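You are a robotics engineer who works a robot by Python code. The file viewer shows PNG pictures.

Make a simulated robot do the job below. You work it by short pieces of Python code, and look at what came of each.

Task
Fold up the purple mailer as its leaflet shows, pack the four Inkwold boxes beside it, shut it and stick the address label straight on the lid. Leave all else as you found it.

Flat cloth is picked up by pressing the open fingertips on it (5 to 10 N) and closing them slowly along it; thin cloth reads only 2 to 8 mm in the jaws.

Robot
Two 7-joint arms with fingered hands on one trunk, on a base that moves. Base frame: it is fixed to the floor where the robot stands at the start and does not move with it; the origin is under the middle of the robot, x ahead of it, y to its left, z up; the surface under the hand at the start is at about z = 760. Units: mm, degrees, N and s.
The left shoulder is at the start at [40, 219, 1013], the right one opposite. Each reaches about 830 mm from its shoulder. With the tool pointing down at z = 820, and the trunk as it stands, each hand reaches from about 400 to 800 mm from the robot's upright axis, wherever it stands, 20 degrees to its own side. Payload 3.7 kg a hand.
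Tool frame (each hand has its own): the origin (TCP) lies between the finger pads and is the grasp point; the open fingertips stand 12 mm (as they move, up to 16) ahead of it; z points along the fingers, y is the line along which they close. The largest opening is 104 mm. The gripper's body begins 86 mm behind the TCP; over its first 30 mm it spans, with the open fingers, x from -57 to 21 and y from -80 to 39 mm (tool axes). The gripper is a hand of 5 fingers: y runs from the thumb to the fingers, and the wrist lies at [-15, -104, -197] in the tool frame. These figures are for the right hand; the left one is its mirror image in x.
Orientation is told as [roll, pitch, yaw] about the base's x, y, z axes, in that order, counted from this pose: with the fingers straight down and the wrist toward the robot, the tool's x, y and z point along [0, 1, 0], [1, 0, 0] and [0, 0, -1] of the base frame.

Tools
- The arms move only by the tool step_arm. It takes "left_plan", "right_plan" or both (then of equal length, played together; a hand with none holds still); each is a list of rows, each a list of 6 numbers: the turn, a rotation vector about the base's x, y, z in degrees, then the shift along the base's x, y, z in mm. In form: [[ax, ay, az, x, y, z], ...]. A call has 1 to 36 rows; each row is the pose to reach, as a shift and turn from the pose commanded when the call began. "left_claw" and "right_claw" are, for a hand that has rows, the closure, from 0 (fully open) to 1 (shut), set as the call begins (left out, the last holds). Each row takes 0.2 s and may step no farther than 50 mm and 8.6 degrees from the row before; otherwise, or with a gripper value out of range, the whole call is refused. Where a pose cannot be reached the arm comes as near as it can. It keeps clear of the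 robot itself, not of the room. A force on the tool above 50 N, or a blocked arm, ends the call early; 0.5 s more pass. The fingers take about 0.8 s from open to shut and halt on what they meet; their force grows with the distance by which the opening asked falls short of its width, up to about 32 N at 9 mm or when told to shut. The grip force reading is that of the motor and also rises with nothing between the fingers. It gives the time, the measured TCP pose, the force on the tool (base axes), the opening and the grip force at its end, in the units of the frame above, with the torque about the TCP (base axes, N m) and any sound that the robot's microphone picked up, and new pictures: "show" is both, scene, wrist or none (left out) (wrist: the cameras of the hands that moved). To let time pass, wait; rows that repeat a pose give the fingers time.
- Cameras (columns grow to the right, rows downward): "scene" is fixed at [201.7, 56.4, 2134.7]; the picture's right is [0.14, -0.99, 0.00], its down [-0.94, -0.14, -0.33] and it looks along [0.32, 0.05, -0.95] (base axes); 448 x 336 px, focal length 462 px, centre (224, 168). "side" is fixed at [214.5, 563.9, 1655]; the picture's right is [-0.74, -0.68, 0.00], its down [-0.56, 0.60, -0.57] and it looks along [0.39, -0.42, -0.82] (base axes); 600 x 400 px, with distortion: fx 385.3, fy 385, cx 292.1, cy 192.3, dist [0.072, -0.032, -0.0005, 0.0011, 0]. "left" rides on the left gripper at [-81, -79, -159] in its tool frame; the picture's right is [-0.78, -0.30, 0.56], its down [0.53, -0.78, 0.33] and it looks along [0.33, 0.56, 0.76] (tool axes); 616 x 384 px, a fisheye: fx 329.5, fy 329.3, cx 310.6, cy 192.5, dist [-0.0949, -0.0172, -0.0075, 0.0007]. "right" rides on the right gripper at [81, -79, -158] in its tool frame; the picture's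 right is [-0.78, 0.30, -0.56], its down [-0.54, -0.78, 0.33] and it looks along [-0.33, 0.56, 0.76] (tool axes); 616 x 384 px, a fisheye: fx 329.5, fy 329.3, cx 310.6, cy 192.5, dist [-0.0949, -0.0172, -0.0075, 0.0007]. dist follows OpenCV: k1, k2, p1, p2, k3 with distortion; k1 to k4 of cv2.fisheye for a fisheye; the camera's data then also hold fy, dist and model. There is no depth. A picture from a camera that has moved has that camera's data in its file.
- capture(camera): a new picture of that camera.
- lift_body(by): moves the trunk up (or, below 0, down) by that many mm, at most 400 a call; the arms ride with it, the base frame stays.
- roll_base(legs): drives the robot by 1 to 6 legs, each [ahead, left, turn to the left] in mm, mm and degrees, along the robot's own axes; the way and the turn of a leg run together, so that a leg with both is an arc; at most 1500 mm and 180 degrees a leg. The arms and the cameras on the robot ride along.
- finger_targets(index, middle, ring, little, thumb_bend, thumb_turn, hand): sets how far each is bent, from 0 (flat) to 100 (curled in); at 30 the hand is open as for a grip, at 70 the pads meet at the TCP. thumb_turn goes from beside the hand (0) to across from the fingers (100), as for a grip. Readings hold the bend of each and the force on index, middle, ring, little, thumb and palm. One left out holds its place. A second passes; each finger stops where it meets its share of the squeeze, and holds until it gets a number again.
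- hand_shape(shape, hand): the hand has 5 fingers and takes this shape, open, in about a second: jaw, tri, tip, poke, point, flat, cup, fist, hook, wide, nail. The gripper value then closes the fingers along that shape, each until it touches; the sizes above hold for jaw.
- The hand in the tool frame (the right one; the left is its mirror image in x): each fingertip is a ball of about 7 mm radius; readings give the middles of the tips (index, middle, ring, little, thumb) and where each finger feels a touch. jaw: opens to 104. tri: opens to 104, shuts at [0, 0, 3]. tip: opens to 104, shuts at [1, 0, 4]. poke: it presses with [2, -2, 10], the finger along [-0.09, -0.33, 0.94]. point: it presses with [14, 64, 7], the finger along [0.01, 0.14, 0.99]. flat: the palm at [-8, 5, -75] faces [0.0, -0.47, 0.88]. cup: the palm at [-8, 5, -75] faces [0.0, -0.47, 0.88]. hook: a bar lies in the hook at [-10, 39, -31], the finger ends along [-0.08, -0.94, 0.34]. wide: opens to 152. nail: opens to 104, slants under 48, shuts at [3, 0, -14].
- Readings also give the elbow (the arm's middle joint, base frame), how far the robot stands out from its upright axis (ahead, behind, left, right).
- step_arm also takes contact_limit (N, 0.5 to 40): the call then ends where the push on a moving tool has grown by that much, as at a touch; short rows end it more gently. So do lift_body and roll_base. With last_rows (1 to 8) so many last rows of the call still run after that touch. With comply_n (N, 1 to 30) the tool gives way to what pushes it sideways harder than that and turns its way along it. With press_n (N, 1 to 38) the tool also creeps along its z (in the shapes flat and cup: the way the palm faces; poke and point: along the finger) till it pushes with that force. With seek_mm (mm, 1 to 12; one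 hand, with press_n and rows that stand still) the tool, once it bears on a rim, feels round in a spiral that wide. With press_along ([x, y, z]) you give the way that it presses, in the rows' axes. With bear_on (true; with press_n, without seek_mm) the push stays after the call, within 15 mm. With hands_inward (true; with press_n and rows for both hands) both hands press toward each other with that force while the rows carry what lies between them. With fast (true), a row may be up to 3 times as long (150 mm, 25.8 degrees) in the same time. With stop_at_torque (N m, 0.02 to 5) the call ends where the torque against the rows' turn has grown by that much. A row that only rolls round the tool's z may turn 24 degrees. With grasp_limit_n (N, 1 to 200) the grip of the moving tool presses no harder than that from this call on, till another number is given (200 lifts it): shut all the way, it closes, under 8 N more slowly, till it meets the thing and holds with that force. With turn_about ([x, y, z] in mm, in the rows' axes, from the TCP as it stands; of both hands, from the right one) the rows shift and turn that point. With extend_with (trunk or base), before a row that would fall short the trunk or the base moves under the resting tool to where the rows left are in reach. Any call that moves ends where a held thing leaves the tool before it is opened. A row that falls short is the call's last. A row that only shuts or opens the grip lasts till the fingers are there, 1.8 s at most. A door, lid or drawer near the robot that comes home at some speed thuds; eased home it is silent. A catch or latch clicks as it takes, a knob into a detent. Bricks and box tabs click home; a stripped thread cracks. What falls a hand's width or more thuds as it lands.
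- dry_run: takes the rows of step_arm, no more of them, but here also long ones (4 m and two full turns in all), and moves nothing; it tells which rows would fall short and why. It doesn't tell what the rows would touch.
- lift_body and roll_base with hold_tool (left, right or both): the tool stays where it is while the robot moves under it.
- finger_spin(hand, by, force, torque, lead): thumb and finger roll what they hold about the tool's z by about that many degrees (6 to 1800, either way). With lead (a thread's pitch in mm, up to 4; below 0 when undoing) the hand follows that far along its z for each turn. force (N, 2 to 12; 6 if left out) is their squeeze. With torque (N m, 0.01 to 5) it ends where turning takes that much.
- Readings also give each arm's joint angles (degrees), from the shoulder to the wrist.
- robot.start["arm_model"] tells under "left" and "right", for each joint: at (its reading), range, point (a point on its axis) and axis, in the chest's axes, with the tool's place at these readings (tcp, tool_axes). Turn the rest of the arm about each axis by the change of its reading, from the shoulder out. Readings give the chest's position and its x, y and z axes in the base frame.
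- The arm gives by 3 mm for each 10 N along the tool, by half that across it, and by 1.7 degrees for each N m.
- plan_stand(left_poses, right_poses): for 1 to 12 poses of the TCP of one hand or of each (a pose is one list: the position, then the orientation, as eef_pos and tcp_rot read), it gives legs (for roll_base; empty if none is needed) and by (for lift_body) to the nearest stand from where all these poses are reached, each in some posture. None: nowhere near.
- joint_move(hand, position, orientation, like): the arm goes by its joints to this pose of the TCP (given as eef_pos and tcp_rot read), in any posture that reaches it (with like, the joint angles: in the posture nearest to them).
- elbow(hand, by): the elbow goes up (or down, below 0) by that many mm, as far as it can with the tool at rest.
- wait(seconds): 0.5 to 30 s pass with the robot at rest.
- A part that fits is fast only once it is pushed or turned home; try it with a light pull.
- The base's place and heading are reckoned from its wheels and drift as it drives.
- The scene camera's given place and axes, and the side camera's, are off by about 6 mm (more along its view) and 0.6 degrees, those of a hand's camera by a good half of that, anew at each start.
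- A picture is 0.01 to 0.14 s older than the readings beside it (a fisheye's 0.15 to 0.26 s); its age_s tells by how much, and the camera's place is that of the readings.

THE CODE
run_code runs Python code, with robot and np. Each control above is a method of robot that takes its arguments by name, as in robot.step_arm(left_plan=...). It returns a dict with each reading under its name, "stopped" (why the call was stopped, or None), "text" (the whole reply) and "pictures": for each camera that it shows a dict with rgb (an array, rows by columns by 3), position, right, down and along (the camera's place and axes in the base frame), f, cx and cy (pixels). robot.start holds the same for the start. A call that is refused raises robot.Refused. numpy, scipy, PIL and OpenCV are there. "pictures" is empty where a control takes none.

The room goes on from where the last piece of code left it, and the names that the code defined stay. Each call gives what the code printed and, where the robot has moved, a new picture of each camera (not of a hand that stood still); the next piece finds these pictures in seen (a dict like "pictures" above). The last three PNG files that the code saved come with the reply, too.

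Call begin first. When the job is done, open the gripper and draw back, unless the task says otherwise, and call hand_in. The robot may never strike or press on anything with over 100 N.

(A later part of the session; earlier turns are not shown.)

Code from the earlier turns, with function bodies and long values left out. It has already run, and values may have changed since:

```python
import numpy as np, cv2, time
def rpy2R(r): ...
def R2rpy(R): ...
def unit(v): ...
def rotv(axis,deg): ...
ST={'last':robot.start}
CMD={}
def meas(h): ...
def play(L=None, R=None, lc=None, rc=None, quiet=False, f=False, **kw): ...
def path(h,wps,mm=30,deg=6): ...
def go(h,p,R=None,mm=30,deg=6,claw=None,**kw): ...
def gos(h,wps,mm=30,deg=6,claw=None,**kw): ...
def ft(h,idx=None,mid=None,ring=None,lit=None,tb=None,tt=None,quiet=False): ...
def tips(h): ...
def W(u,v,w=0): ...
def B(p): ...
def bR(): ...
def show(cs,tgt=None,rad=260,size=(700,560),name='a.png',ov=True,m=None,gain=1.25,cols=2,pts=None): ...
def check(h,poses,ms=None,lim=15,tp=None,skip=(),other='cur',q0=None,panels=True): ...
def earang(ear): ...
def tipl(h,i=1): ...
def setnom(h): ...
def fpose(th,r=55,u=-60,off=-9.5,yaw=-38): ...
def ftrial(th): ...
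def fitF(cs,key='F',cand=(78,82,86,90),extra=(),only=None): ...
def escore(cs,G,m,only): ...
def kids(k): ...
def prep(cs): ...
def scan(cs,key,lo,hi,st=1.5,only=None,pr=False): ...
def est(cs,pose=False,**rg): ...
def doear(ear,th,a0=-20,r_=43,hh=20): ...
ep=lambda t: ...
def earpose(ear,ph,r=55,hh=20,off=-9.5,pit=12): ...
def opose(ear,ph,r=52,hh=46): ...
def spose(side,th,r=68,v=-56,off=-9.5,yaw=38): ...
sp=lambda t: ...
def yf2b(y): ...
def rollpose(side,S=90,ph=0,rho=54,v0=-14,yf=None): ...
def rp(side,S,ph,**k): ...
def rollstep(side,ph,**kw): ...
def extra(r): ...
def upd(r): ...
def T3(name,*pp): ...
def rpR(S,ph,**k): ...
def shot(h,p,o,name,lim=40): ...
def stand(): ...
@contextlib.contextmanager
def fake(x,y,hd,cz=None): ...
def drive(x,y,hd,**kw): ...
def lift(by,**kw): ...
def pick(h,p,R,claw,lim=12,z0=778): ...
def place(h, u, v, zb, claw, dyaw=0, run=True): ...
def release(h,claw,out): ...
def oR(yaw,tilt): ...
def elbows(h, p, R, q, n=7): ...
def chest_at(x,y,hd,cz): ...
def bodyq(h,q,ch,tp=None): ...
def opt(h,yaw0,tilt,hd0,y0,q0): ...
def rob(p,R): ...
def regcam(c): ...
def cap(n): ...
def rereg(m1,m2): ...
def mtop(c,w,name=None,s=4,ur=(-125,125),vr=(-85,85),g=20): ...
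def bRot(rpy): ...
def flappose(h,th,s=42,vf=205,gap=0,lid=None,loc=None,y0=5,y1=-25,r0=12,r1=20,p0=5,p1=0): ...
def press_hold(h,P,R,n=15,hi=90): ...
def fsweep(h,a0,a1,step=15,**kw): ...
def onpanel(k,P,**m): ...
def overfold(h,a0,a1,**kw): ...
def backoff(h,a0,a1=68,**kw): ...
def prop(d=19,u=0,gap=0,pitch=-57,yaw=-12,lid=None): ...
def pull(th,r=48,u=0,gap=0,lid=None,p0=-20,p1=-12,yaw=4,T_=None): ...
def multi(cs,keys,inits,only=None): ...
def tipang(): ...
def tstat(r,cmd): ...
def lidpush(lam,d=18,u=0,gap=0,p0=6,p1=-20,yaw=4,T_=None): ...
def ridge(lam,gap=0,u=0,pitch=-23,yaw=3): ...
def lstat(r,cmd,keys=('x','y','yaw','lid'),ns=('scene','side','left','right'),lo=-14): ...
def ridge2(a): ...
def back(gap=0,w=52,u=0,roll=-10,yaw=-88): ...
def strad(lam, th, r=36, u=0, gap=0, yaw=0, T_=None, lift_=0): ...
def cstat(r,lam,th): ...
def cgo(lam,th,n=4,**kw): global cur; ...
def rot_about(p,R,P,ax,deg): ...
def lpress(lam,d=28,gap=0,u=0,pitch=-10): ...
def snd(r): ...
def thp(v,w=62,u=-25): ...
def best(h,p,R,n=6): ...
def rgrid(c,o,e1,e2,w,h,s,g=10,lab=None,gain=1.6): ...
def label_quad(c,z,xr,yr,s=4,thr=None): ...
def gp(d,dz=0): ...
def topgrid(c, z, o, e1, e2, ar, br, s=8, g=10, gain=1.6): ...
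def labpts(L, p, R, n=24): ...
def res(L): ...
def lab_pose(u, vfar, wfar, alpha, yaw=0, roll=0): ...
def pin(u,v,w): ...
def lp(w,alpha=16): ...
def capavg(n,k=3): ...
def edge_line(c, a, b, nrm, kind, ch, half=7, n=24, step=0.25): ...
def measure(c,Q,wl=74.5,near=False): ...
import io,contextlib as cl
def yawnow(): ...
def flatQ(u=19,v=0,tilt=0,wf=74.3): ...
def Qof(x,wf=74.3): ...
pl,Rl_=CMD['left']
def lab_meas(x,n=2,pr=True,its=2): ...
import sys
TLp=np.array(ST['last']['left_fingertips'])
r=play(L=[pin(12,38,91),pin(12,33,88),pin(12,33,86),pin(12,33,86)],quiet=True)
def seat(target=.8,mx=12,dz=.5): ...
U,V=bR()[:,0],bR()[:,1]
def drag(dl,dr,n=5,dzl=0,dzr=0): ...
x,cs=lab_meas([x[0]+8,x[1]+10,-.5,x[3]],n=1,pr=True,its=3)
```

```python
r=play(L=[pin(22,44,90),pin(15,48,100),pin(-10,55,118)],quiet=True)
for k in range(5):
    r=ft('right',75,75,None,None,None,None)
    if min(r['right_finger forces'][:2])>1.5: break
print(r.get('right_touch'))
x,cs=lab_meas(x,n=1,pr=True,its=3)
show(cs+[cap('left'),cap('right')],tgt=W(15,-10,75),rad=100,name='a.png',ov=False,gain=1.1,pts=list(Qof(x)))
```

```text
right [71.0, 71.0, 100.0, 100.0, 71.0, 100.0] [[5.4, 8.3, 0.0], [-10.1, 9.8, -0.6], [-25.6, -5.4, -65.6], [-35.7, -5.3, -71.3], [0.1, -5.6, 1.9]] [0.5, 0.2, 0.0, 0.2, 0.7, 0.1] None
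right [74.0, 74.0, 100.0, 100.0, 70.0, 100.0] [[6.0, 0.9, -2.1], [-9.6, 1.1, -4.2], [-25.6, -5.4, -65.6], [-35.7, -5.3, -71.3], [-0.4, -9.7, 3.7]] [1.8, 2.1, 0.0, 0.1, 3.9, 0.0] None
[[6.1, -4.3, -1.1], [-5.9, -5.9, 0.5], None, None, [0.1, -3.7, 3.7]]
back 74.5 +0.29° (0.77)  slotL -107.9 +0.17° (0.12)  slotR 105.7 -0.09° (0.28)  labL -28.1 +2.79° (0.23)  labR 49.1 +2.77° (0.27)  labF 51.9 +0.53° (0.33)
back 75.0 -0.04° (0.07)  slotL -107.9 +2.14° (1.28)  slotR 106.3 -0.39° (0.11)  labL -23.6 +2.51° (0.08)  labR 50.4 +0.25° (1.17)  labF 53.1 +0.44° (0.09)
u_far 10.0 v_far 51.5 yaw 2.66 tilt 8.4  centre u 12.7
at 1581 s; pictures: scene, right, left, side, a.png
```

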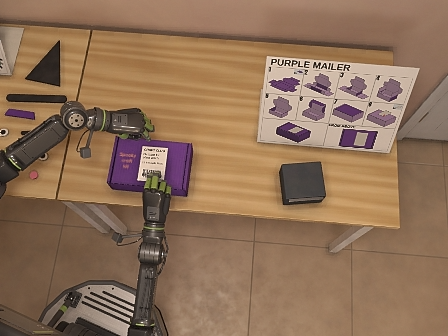

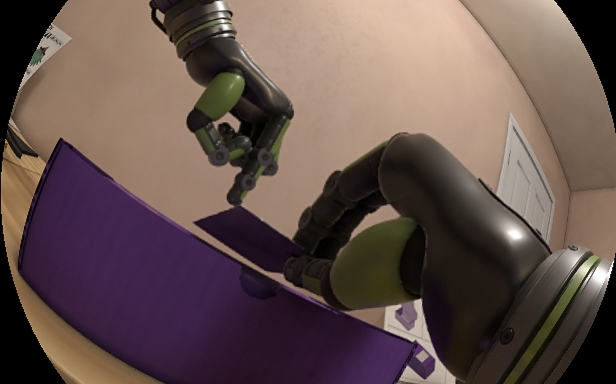

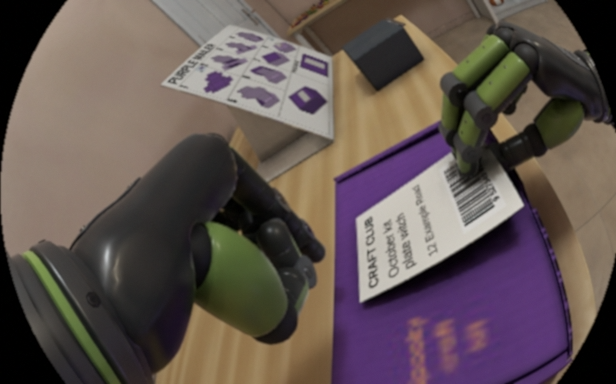

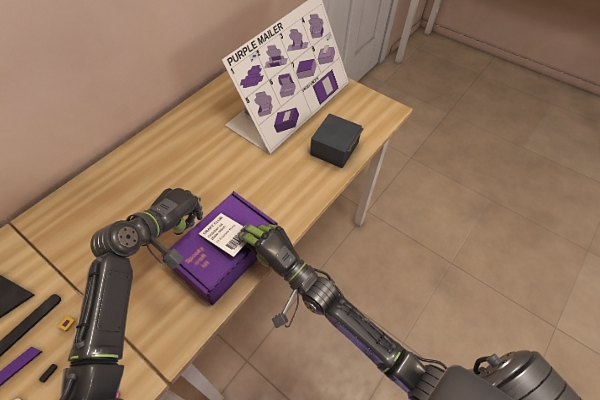

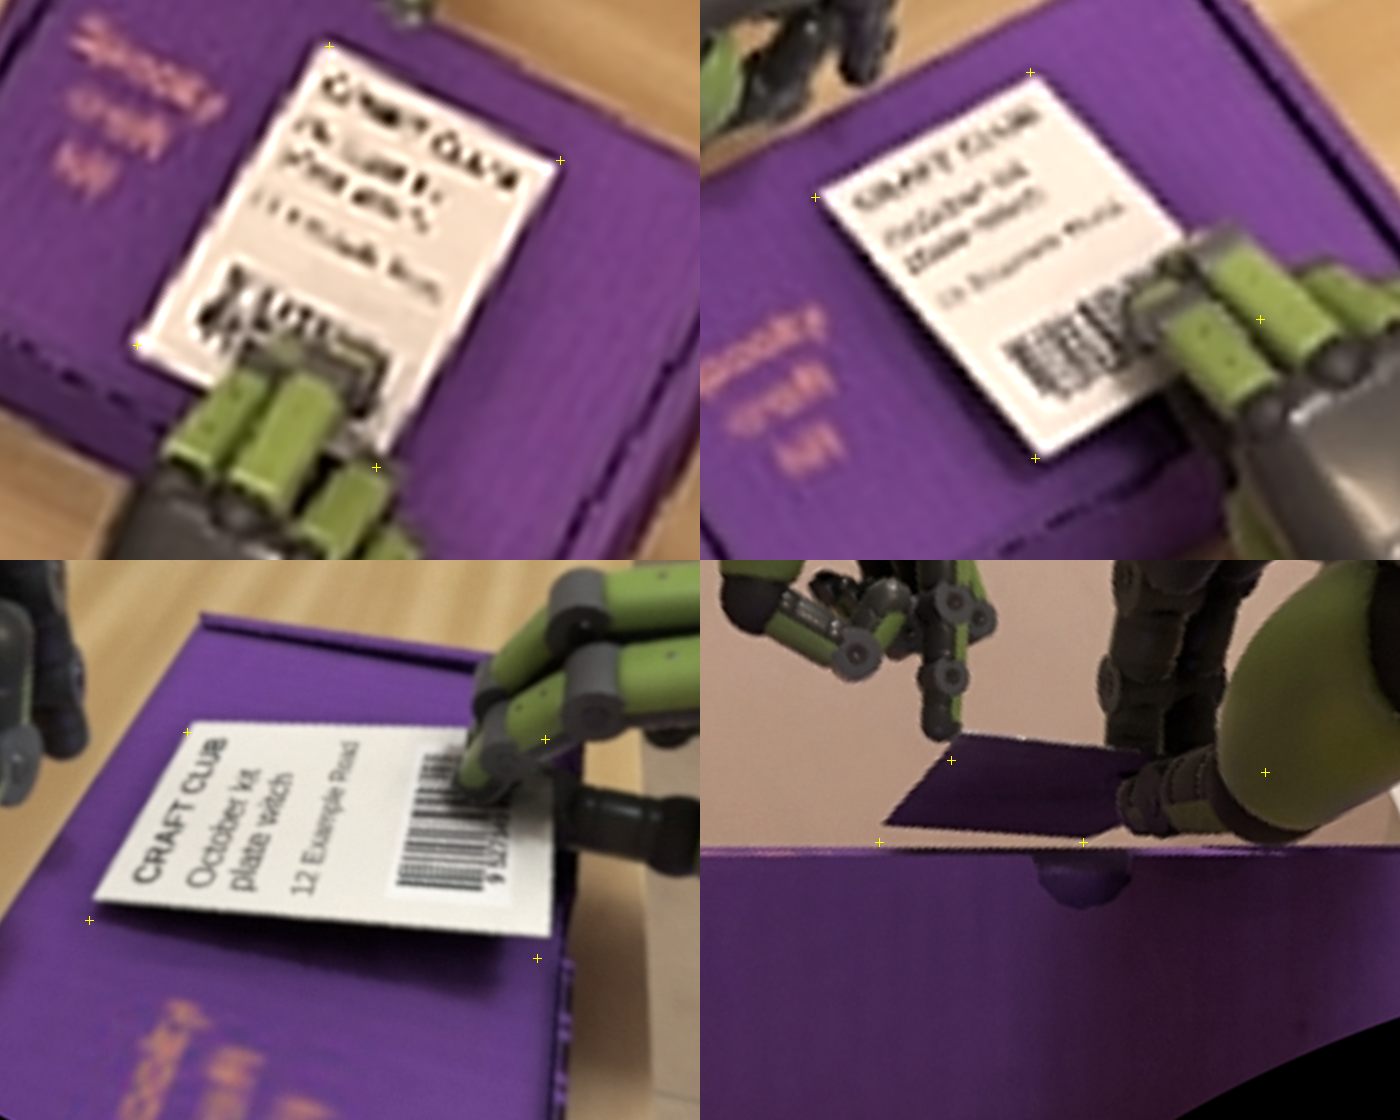

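```python
p,R=CMD['right']; g=W(32,-42,91); ctr=W(12.7,-8,86)
p1,R1=rot_about(p,R,g,V,-4.0)
print('left point after roll',B(g+rotv(V,-4.0)@(W(-26,49,83)-g)))
p1,R1=rot_about(p1,R1,g,-U,2.5)
print('far point after pitch',B(g+rotv(-U,2.5)@(W(12,49,80)-g)))
p1,R1=rot_about(p1,R1,ctr,[0,0,1],-2.66)
p1=p1+6.8*U+8.5*V+[0,0,2.5]
print(R2rpy(R1),B(p1+R1@np.array(ST['last']['right_fingertips'][4])))
r=gos('right',[(p+[0,0,2.5],R),(p1,R1)],mm=3,deg=1.5,quiet=True,contact_limit=3); print(r['stopped'],r['right_finger forces'],B(tips('right')[4]))
x,cs=lab_meas([19.5,57,0,10],n=2,pr=True,its=3)
show(cs+[cap('left'),cap('right')],tgt=W(15,-10,75),rad=100,name='a.png',ov=False,gain=1.1,pts=list(Qof(x)))
```

```text
left point after roll [-25.3  49.   79. ]
far point after pitch [12.  48.4 76. ]
[-10.4 -69.    6.7] [ 39.5 -34.6  87.8]
None [1.9, 2.0, 0.0, 0.1, 3.8, 0.1] [ 37.7 -34.3  88.4]
back 74.6 +0.16° (0.68)  slotL -107.9 +0.08° (0.13)  slotR 105.8 -0.11° (0.24)  labL -19.6 -0.86° (0.30)  labR 56.8 -0.64° (0.38)  labF 59.3 -0.36° (0.34)
back 75.0 -0.07° (0.11)  slotL -106.8 +0.03° (0.21)  slotR 106.3 -0.40° (0.14)  labL -17.5 -0.75° (0.06)  labR 59.6 -0.50° (0.16)  labF 59.9 +0.33° (0.13)
u_far 20.9 v_far 59.9 yaw -0.74 tilt 11.0  centre u 20.1
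at 1583 s; pictures: scene, right, side, a.png
```

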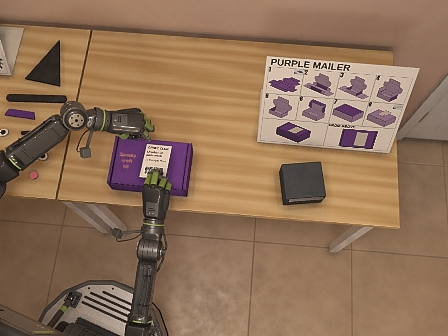

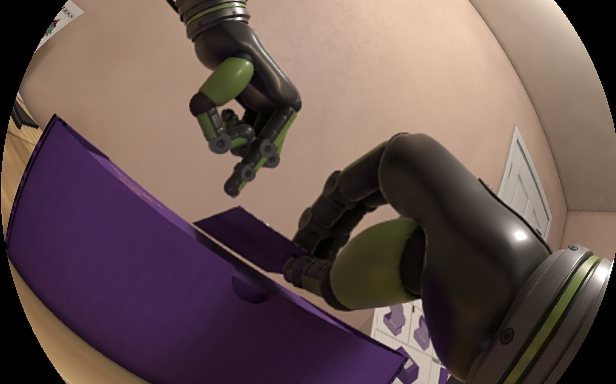

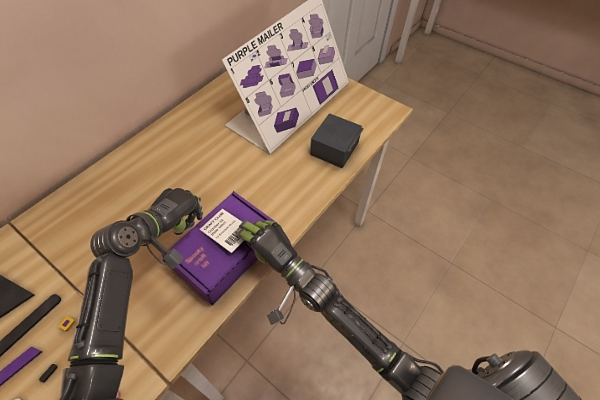

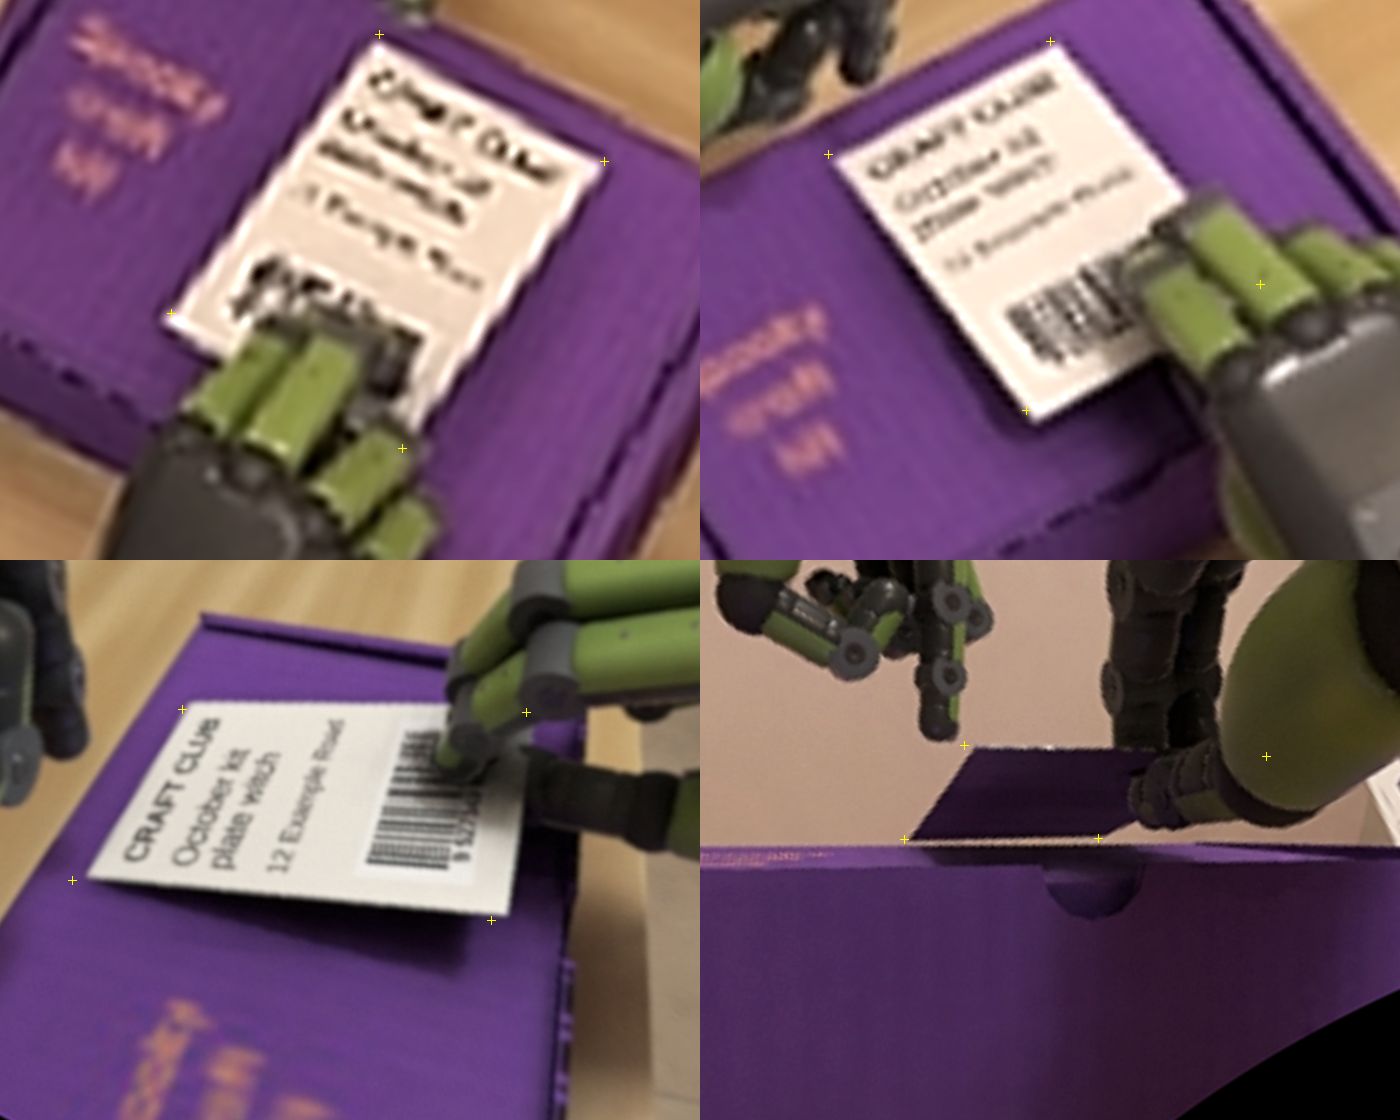

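```python
p,R=CMD['right']
p1,R1=rot_about(p,R,W(20,2,85),[0,0,1],0.7); p1=p1-.5*U-1.0*V+[0,0,-3.0]
r=play(R=[(p1+[0,0,1.5],R1),(p1,R1),(p1,R1)],quiet=True); print(r['stopped'],r['right_finger forces'],B(tips('right')[4]),r['right_contact_force'])
x,cs=lab_meas([19.5,57.5,0,11],n=2,pr=True,its=3)
TLp[0]=[-2.3,-1.0,3.0]
r=play(L=[pin(10,48,105),pin(30,44,92),pin(30,43,86),pin(30,43,85)],quiet=True); print(r['stopped'],B(tips('left')[0]).round(1),r['left_finger forces'][0])
x,cs=lab_meas(x,n=1,pr=False,its=2)
show(cs+[cap('left'),cap('right')],tgt=W(15,-10,75),rad=100,name='a.png',ov=False,gain=1.1,pts=list(Qof(x)))
```

```text
None [2.0, 1.9, 0.1, 0.1, 4.0, 0.0] [ 39.  -33.7  85. ] [0.2, 0.4, -0.4]
back 74.4 +0.43° (0.79)  slotL -107.9 +0.18° (0.13)  slotR 105.8 -0.09° (0.28)  labL -19.8 -0.14° (0.24)  labR 56.8 +0.17° (0.33)  labF 58.4 +0.70° (0.22)
back 75.0 -0.05° (0.07)  slotL -106.7 -0.04° (0.13)  slotR 106.3 -0.42° (0.15)  labL -18.2 -0.09° (0.08)  labR 58.6 +0.31° (0.15)  labF 58.7 +0.52° (0.09)
u_far 19.8 v_far 58.8 yaw 0.00 tilt 10.4  centre u 19.8
None [32.8 43.6 83.7] 0.0
u_far 20.1 v_far 59.9 yaw -0.29 tilt 10.4  centre u 19.8
at 1585 s; pictures: scene, left, side, a.png
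```

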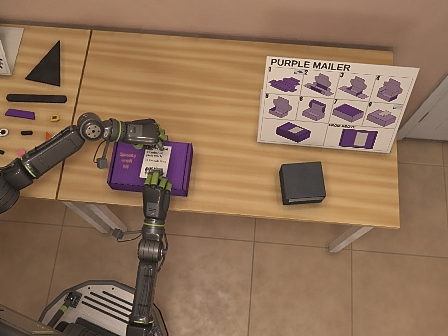

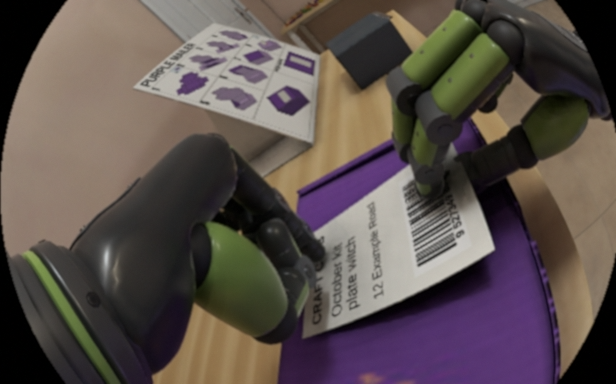

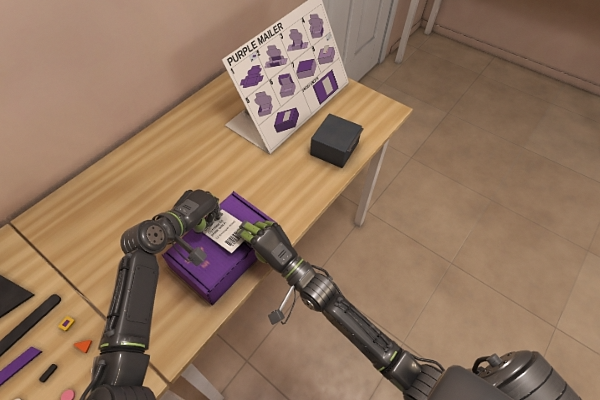

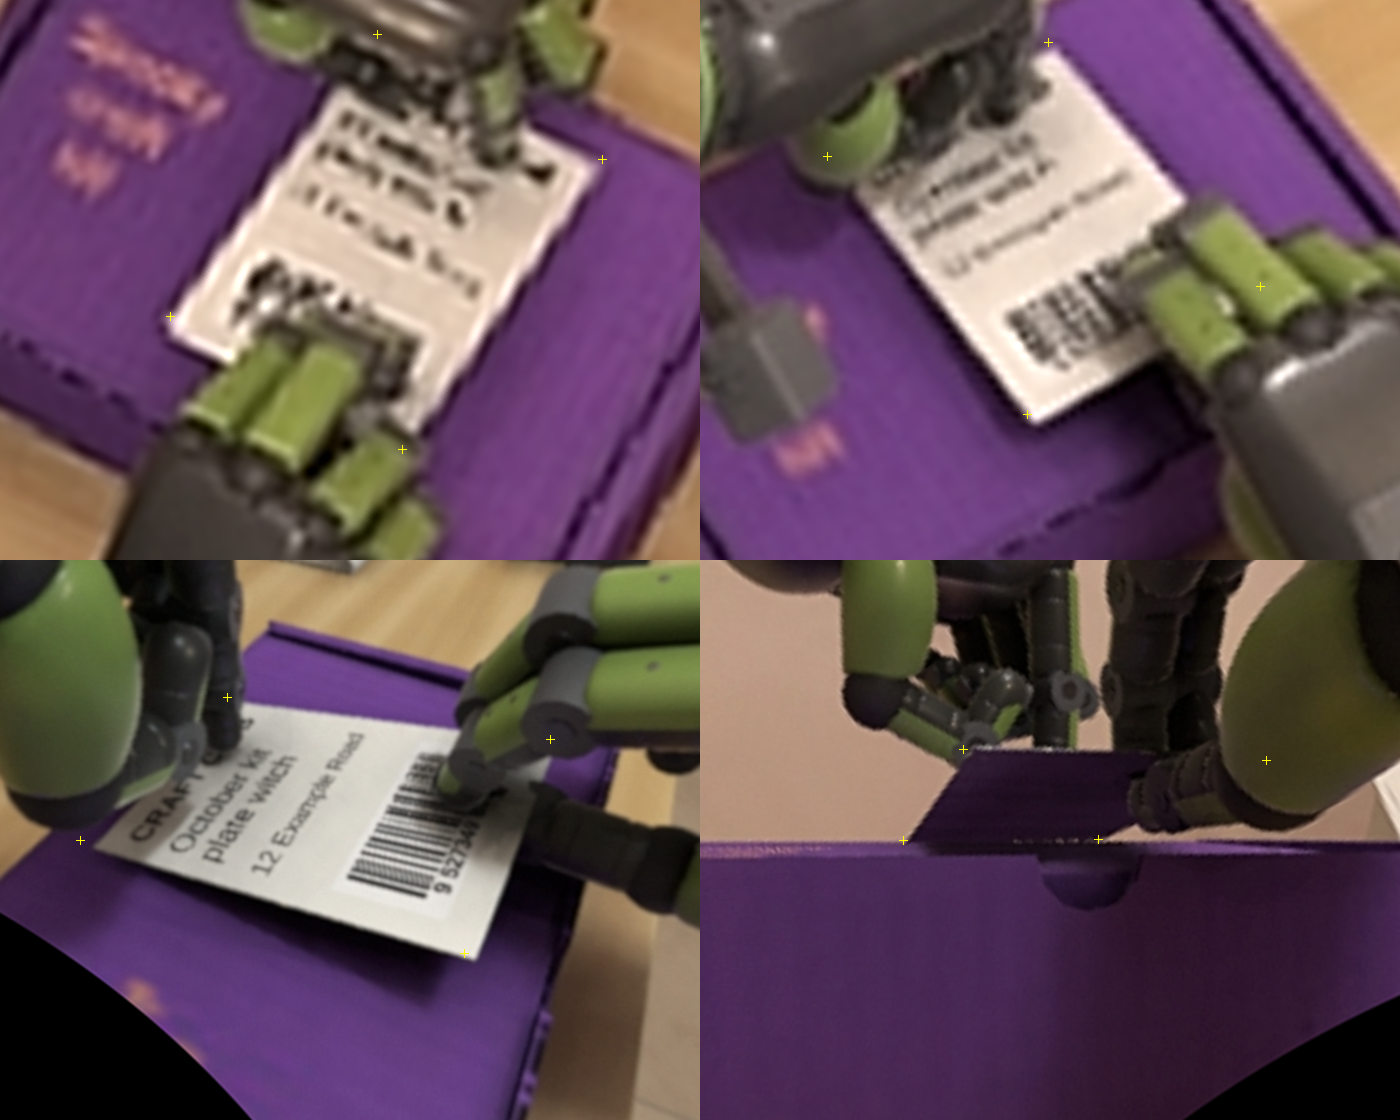

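```python
seat(target=.7,mx=10,dz=.6)
r=ft('right',60,60,None,None,None,None); print('pin',r['left_finger forces'][0])
x,cs=lab_meas([x[0],58,0,12],n=1,pr=True,its=2)
ok=abs(x[2])<1.3 and abs(x[0]-19.5)<4 and 53<x[1]<63 and r['left_finger forces'][0]>.45 and max(r['right_finger forces'][:2])<.25
print('ok',ok)
if ok:
    p,R=CMD['right']
    r=play(R=[(p-12*V+[0,0,2.5],R),(p-26*V+[0,0,5],R),(p-42*V+[0,0,7],R),(p-60*V+[0,0,10],R)],quiet=True)
    print(r['stopped'],r['right_finger forces'],r['left_finger forces'][0],snd(r))
    x,cs=lab_meas([x[0],57.5,0,0],n=2,pr=True,its=2)
show(cs+[cap('left'),cap('right')],tgt=W(15,-10,75),rad=100,name='a.png',ov=False,gain=1.1,pts=list(Qof(x)))
```

```text
0 [32.8 44.7 83.1] 0.0 4.0 [-1.3, -0.8, 3.0]
1 [34.2 44.4 83.4] 0.1 3.9 [-1.3, -0.8, 3.0]
2 [34.  44.4 83.2] 0.1 4.0 [-1.3, -0.8, 3.0]
3 [33.4 44.2 84.2] 0.2 4.0 [-1.4, -0.9, 1.8]
4 [32.5 44.8 83.6] 1.9 4.0 [-2.0, 0.1, 2.6]
right [67.0, 65.0, 100.0, 100.0, 70.0, 100.0] [[5.7, 15.3, 1.6], [-6.5, 16.6, 0.7], [-25.6, -5.4, -65.6], [-35.7, -5.3, -71.3], [-0.4, -9.7, 3.7]] [0.0, 0.0, 0.0, 0.1, 0.3, 0.1] None
pin 1.9
back 75.7 -0.62° (0.79)  slotL -108.1 +0.30° (0.14)  slotR 105.8 -0.11° (0.24)  labL -19.3 -0.58° (0.28)  labR 57.2 -0.51° (0.22)  labF 59.3 -3.73° (0.81)
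back 74.5 -0.11° (0.80)  slotL -106.8 -0.06° (0.08)  slotR 106.4 -0.38° (0.13)  labL -18.0 -0.23° (0.13)  labR 59.5 +1.95° (0.95)  labF 55.2 +3.64° (1.33)
u_far 20.5 v_far 59.2 yaw -0.38 tilt 12.2  centre u 20.1
ok True
None [0.0, 0.1, 0.0, 0.0, 0.1, 0.1] 0.0 []
back 75.2 -0.28° (0.68)  slotL -108.1 +0.22° (0.15)  slotR 105.8 -0.11° (0.23)  labL -21.2 -0.78° (0.27)  labR 55.4 -1.05° (0.28)  labF 57.7 -2.88° (2.28)
back 74.2 -0.09° (1.37)  slotL -106.8 -0.05° (0.07)  slotR 106.4 -0.36° (0.11)  labL -19.6 -1.13° (0.08)  labR 56.6 -1.19° (0.09)  labF 53.6 -0.74° (2.18)
u_far 19.3 v_far 54.8 yaw -1.01 tilt -1.9  centre u 18.3
at 1590 s; pictures: scene, right, side, a.png
```

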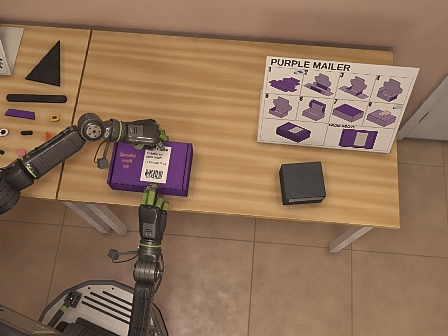

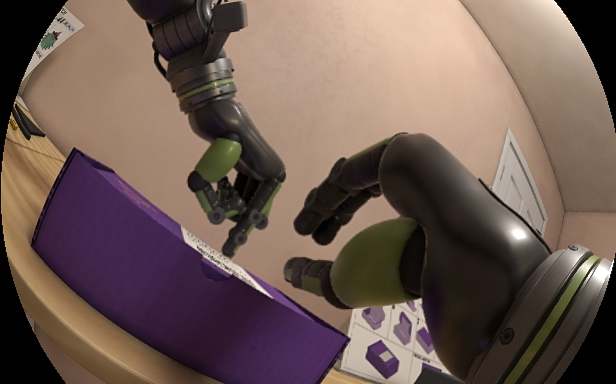

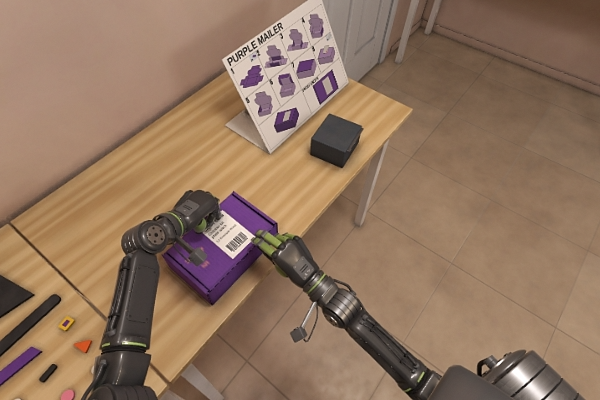

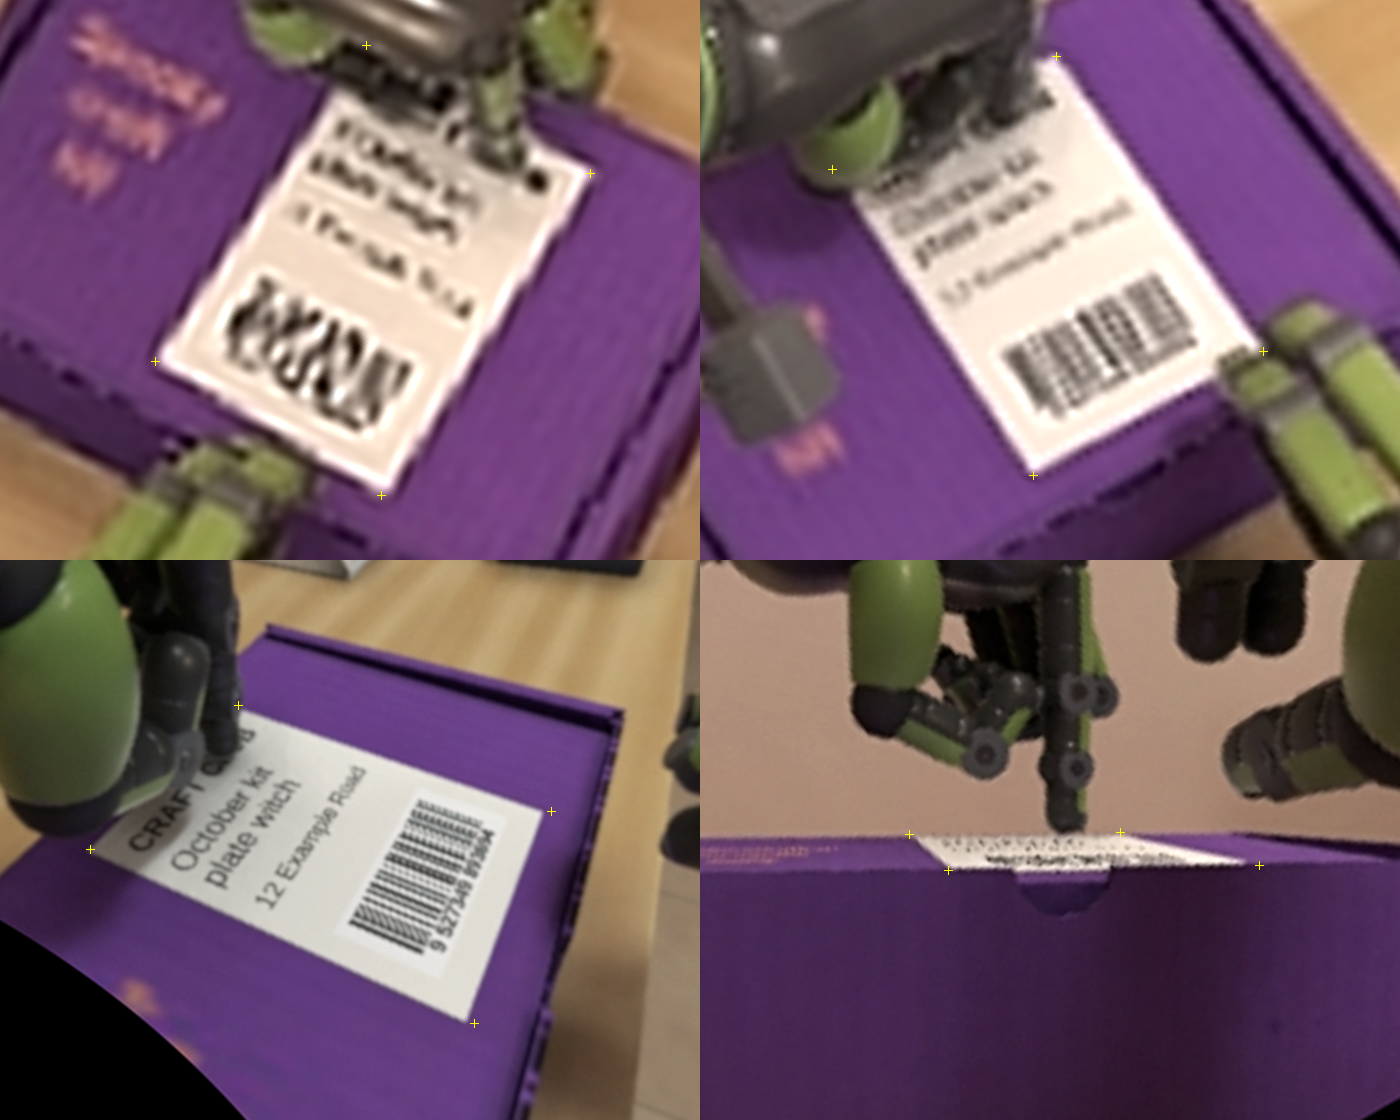

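```python
p,R=CMD['right']
r=play(L=[pin(31,43,90),pin(28,30,96),pin(20,5,96),pin(18,0,90),pin(18,0,85),pin(18,0,85)],R=[(p+(-40*V+30*U+[0,0,25])*s,R) for s in np.linspace(0,1,7)[1:]],quiet=True)
print(r['stopped'],B(tips('left')[0]).round(1),r['left_finger forces'][0])
r=go('left',*pin(18,0,74),mm=2.2,contact_limit=6,quiet=True); print(r['stopped'],B(tips('left')[0]).round(1),r['left_finger forces'][0],r['left_contact_force'],snd(r))
r=play(L=[CMD['left']]*6,press_n=8,press_along=[0,0,-1],quiet=True); print(r['stopped'],B(tips('left')[0]).round(1),r['left_finger forces'][0],r['left_contact_force'],snd(r))
r=play(L=[pin(18,0,82),pin(18,0,90),pin(10,10,105),pin(-20,30,125),pin(-45,50,135)],quiet=True); print(r['stopped'],snd(r))
cs=[capavg('scene',2),capavg('side',2),cap('left'),cap('right')]
Q=Qof([19.3,55.5,-1,-1.5])
for c in cs[:3]: measure(c,Q,near=True)
show(cs,tgt=W(0,0,70),rad=150,name='a.png',ov=False,gain=1.1)
```

```text
None [21.7 -1.6 85.2] 0.0
None [21.2  0.4 77.3] 6.0 [1.2, -0.5, 5.8] []
None [21.2  0.4 77.2] 7.5 [0.9, 0.2, 7.9] []
None []
back 74.9 -0.26° (0.38)  slotL -108.0 +0.19° (0.13)  slotR 105.8 -0.11° (0.24)  labL -21.0 -0.94° (0.25)  labR 55.4 -1.03° (0.26)  labF 57.0 -0.91° (0.28)  labN -57.6 -0.90° (0.32)
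back 75.0 -0.05° (0.11)  slotL -106.8 -0.05° (0.04)  slotR 106.3 -0.43° (0.13)  labL -19.6 -1.14° (0.11)  labR 56.6 -1.21° (0.10)  labF 57.4 -0.89° (0.11)  labN -57.2 -1.39° (0.08)
back 75.4 +0.37° (0.13)  slotL -108.5 -0.15° (0.07)  slotR 103.6 -1.37° (0.10)  labL -21.6 -1.18° (0.06)  labR 55.2 -1.33° (0.08)  labF 58.6 -0.98° (0.11)  labN -55.5 -1.07° (0.02)
at 1596 s; pictures: scene, right, left, side, a.png
```

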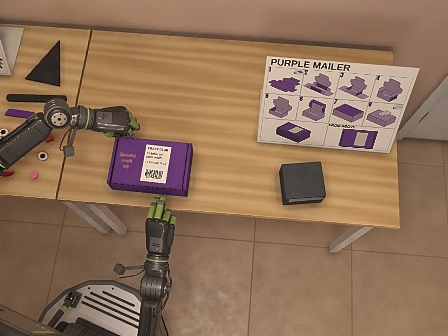

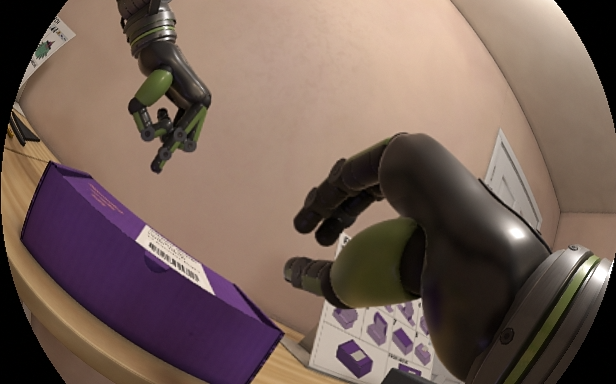

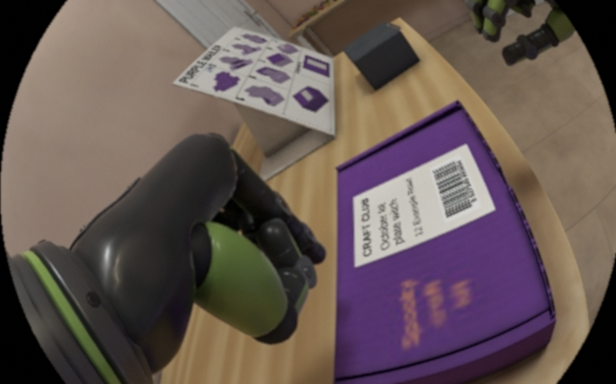

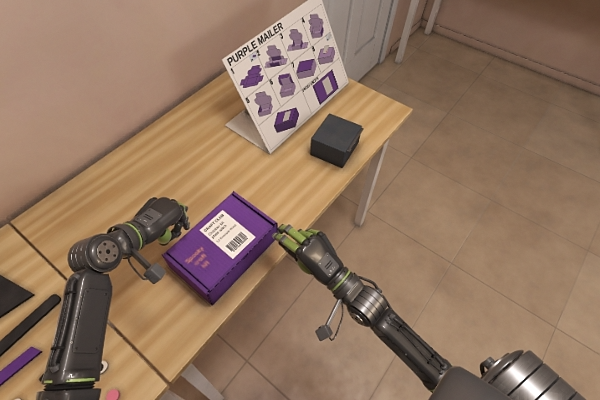

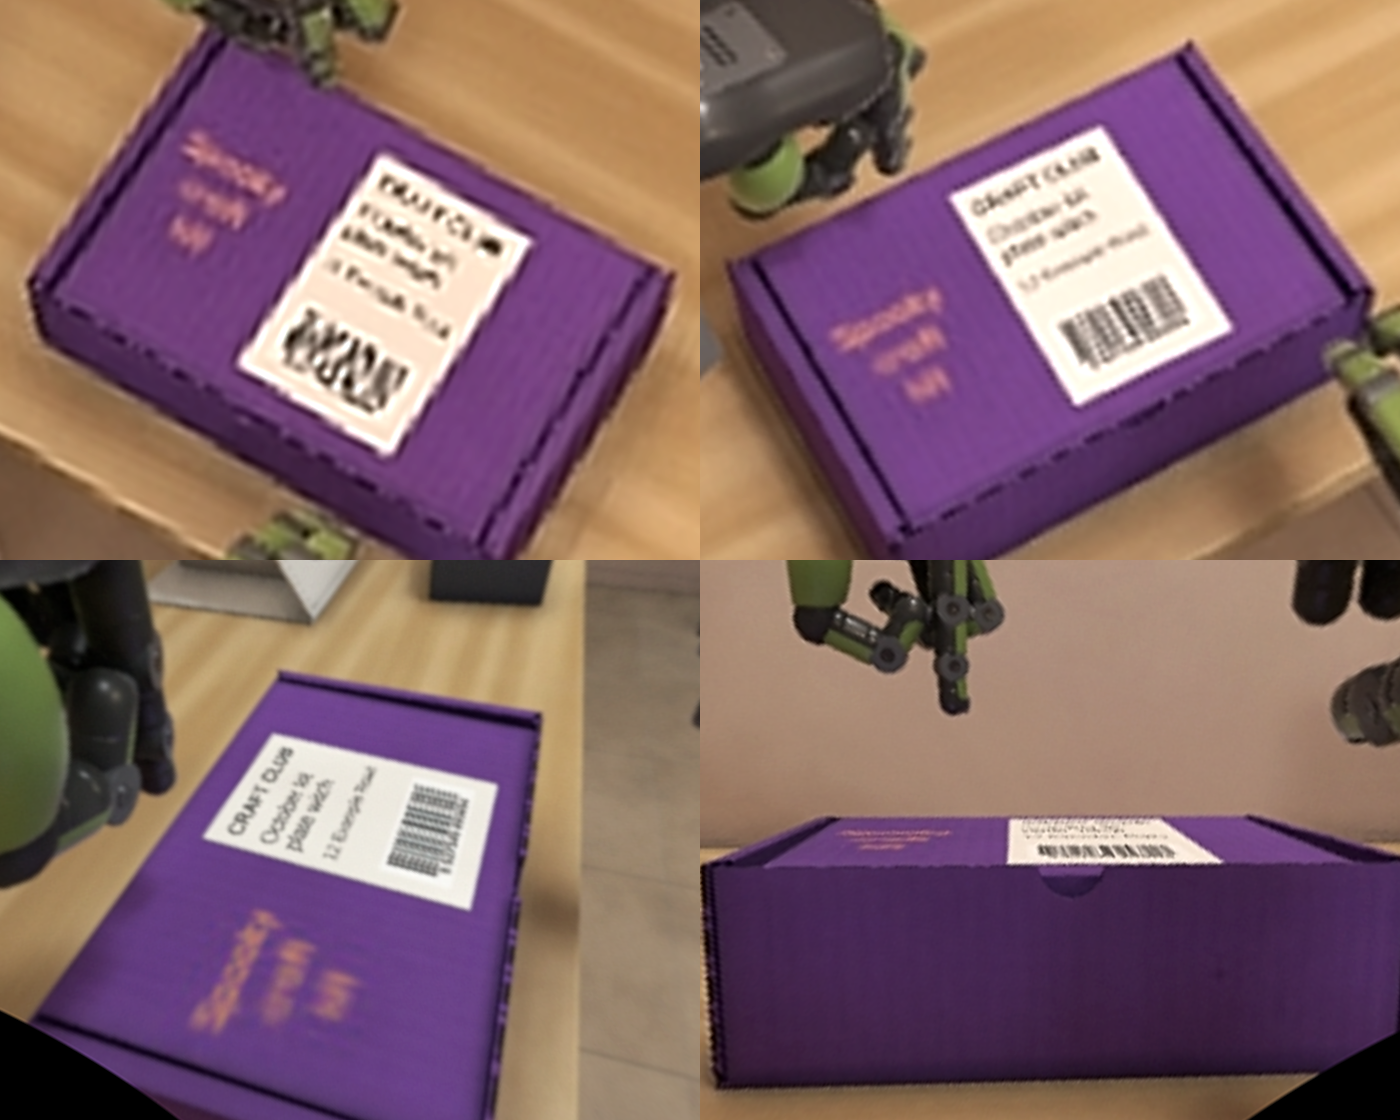

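```python
p,R=CMD['right']
ps=path('right',[(p-10*V+110*U+[0,0,50],rpy2R([0,-68,-5]))],mm=20,deg=4); check('right',ps,lim=30); r=play(R=ps,quiet=True)
TLp[0]=[-2.0,0.3,3.0]
def dab(u,v,n=9):
    wl=73.3+v*0.024+6.5
    r=go('left',*pin(u,v,wl+9),mm=25,quiet=True)
    r=go('left',*pin(u,v,wl-8),mm=3,contact_limit=7,quiet=True)
    r=play(L=[CMD['left']]*4,press_n=n,press_along=[0,0,-1],quiet=True)
    print((u,v),r['stopped'],B(tips('left')[0]).round(1),r['left_finger forces'][0],r['left_contact_force'],snd(r))
    r=play(L=[pin(u,v,wl+2),pin(u,v,wl+10)],quiet=True)
r=go('left',*pin(-9,46,105),mm=20,quiet=True)
for (u,v) in [(-9,46),(46,46),(46,-46),(-9,-46)]: dab(u,v)
r=gos('left',[pin(-15,-20,110),pin(-45,50,135)],mm=25,quiet=True)
cs=[capavg('scene',2),capavg('side',2),cap('left'),cap('right')]
for c in cs[:3]: measure(c,Q,near=True)
```

```text
right n=7 ikerr 0 (22, 'J4', 4) [ -6.  27.   2. 121.  19.  -8.  10.] 
t=1601.6 stop=stopped in row 5 (left hand): the force on the tool changed by as much as was asked; the commanded pose now lies on the row's line, as far along as the tool got
  L p=[672.  342.7 844.9] rpy=[  0.1 -22.  -80.2] F=[-0.8  0.1  0.8] w=0.0 g=0.2
  >> left joints allow a turn about the tool's z of: [30.0, -20.0]
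  >> stopped in row 5 (left hand): the force on the tool changed by as much as was asked; the commanded pose now lies on the row's line, as far along as the tool got
(-9, 46) None [-7.7 46.2 79.2] 8.8 [-0.8, 1.3, 9.3] []
t=1606.1 stop=stopped in row 6 (left hand): the force on the tool changed by as much as was asked; the commanded pose now lies on the row's line, as far along as the tool got
  L p=[671.6 286.7 844.8] rpy=[ -0.3 -22.  -80. ] F=[-0.3  0.7  2. ] w=0.0 g=0.2
  >> left joints allow a turn about the tool's z of: [10.0, -10.0]
  >> stopped in row 6 (left hand): the force on the tool changed by as much as was asked; the commanded pose now lies on the row's line, as far along as the tool got
(46, 46) None [47.  43.2 79.9] 8.4 [-1.5, 1.5, 7.7] []
t=1610.6 stop=stopped in row 5 (left hand): the force on the tool changed by as much as was asked; the commanded pose now lies on the row's line, as far along as the tool got
  L p=[581.  287.1 841.1] rpy=[  0.1 -22.  -80.2] F=[-0.2 -0.1  0.9] w=0.0 g=0.0
  >> left joints allow a turn about the tool's z of: [60.0, -120.0]
  >> stopped in row 5 (left hand): the force on the tool changed by as much as was asked; the commanded pose now lies on the row's line, as far along as the tool got
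(46, -46) None [ 45.3 -44.   75.9] 9.3 [-1.6, 1.7, 9.2] []
t=1615.1 stop=stopped in row 5 (left hand): the force on the tool changed by as much as was asked; the commanded pose now lies on the row's line, as far along as the tool got
  L p=[578.9 340.3 841.6] rpy=[  0.2 -22.  -80.2] F=[ 0.5 -0.9  0.8] w=0.0 g=0.0
  >> left joints allow a turn about the tool's z of: [90.0, -140.0]
  >> stopped in row 5 (left hand): the force on the tool changed by as much as was asked; the commanded pose now lies on the row's line, as far along as the tool got
(-9, -46) None [ -9.  -46.6  75.5] 9.0 [-0.5, 0.4, 8.3] []
back 74.9 -0.33° (0.38)  slotL -108.0 +0.25° (0.13)  slotR 105.8 -0.01° (0.37)  labL -21.0 -1.01° (0.25)  labR 55.4 -1.05° (0.16)  labF 57.0 -0.89° (0.25)  labN -57.6 -0.90° (0.32)
back 74.9 -0.00° (0.13)  slotL -106.7 -0.08° (0.11)  slotR 106.4 -0.40° (0.12)  labL -19.6 -1.07° (0.09)  labR 56.6 -1.21° (0.09)  labF 57.4 -0.90° (0.11)  labN -57.2 -1.41° (0.08)
back 73.3 -0.14° (1.59)  slotL -110.1 -0.17° (0.05)  slotR 103.7 -1.43° (0.07)  labL -22.7 -1.04° (0.02)  labR 54.6 -1.31° (0.08)  labF 52.7 -1.34° (0.38)  labN -60.3 +1.51° (0.22)
at 1619 s; pictures: scene, right, left, side
```

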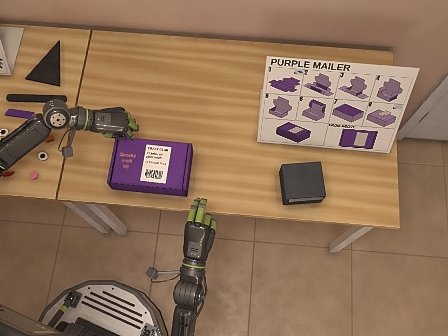

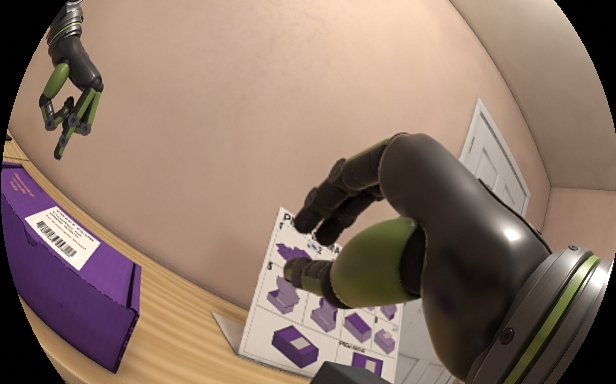

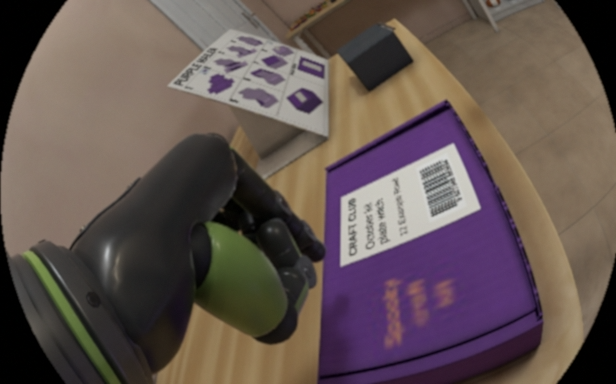

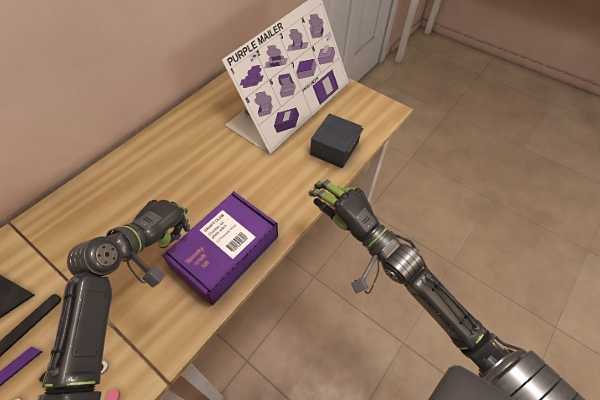

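```python
_play=play
with cl.redirect_stdout(io.StringIO()) as buf:
    r=go('left',*pin(18,40,105),mm=20,quiet=True)
    for (u,v) in [(18,44),(46,0),(18,-44),(-9,0)]: dab(u,v,n=10)
print('\n'.join(l for l in buf.getvalue().split('\n') if l.startswith('(')))
r=go('left',*pin(12,-25,88),mm=20,quiet=True)
r=go('left',*pin(12,-25,72),mm=1.5,contact_limit=2,quiet=True)
r=play(L=[CMD['left']]*4,press_n=2.5,press_along=[0,0,-1],quiet=True); print(B(tips('left')[0]).round(1),r['left_finger forces'][0])
p,R=CMD['left']
r=play(L=[(p+U*d,R) for d in (2,4,6,8,10,10)],press_n=2.5,press_along=[0,0,-1],quiet=True); print(r['stopped'],B(tips('left')[0]).round(1),r['left_finger forces'][0],r['left_contact_force'])
p,R=CMD['left']
r=play(L=[(p+[0,0,5],R),(p+[0,0,15],R)],quiet=True)
r=gos('left',[pin(0,-10,115),pin(-45,50,135)],mm=25,quiet=True)
cs=[capavg('scene',2),capavg('side',2),cap('left'),cap('right')]
for c in cs[:2]: measure(c,Q,near=True)
show(cs,tgt=W(0,0,70),rad=150,name='a.png',ov=False,gain=1.1)
```

```text
(18, 44) None [18.6 43.9 78.4] 8.9 [-1.4, 0.1, 8.8] []
(46, 0) None [43.   0.3 77.7] 10.3 [-1.2, 3.1, 9.2] []
(18, -44) None [ 18.  -43.1  76.7] 8.8 [-1.3, 0.6, 8.1] []
(-9, 0) None [-7.8  0.8 78.5] 10.3 [-0.8, 1.9, 10.2] []
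t=1640.3 stop=stopped in row 4 (left hand): the force on the tool changed by as much as was asked; the commanded pose now lies on the row's line, as far along as the tool got
  L p=[600.9 321.6 842.9] rpy=[  0.3 -21.6 -80.1] F=[-0.8  0.1  0.3] w=0.0 g=0.1
  >> left joints allow a turn about the tool's z of: [60.0, -140.0]
  >> stopped in row 4 (left hand): the force on the tool changed by as much as was asked; the commanded pose now lies on the row's line, as far along as the tool got
[ 10.1 -24.9  76.3] 1.9
None [ 22.7 -24.4  78.7] 2.0 [-0.4, 0.0, 1.9]
back 75.0 -0.24° (0.36)  slotL -107.9 +0.22° (0.08)  slotR 105.8 +0.05° (0.35)  labL -21.0 -1.03° (0.25)  labR 55.4 -1.04° (0.15)  labF 57.0 -0.89° (0.25)  labN -57.6 -0.84° (0.31)
back 74.9 -0.00° (0.07)  slotL -106.7 -0.12° (0.13)  slotR 106.4 -0.40° (0.10)  labL -19.6 -1.07° (0.13)  labR 56.6 -1.21° (0.07)  labF 57.4 -0.89° (0.12)  labN -57.2 -1.38° (0.10)
at 1645 s; pictures: scene, left, side, a.png
```

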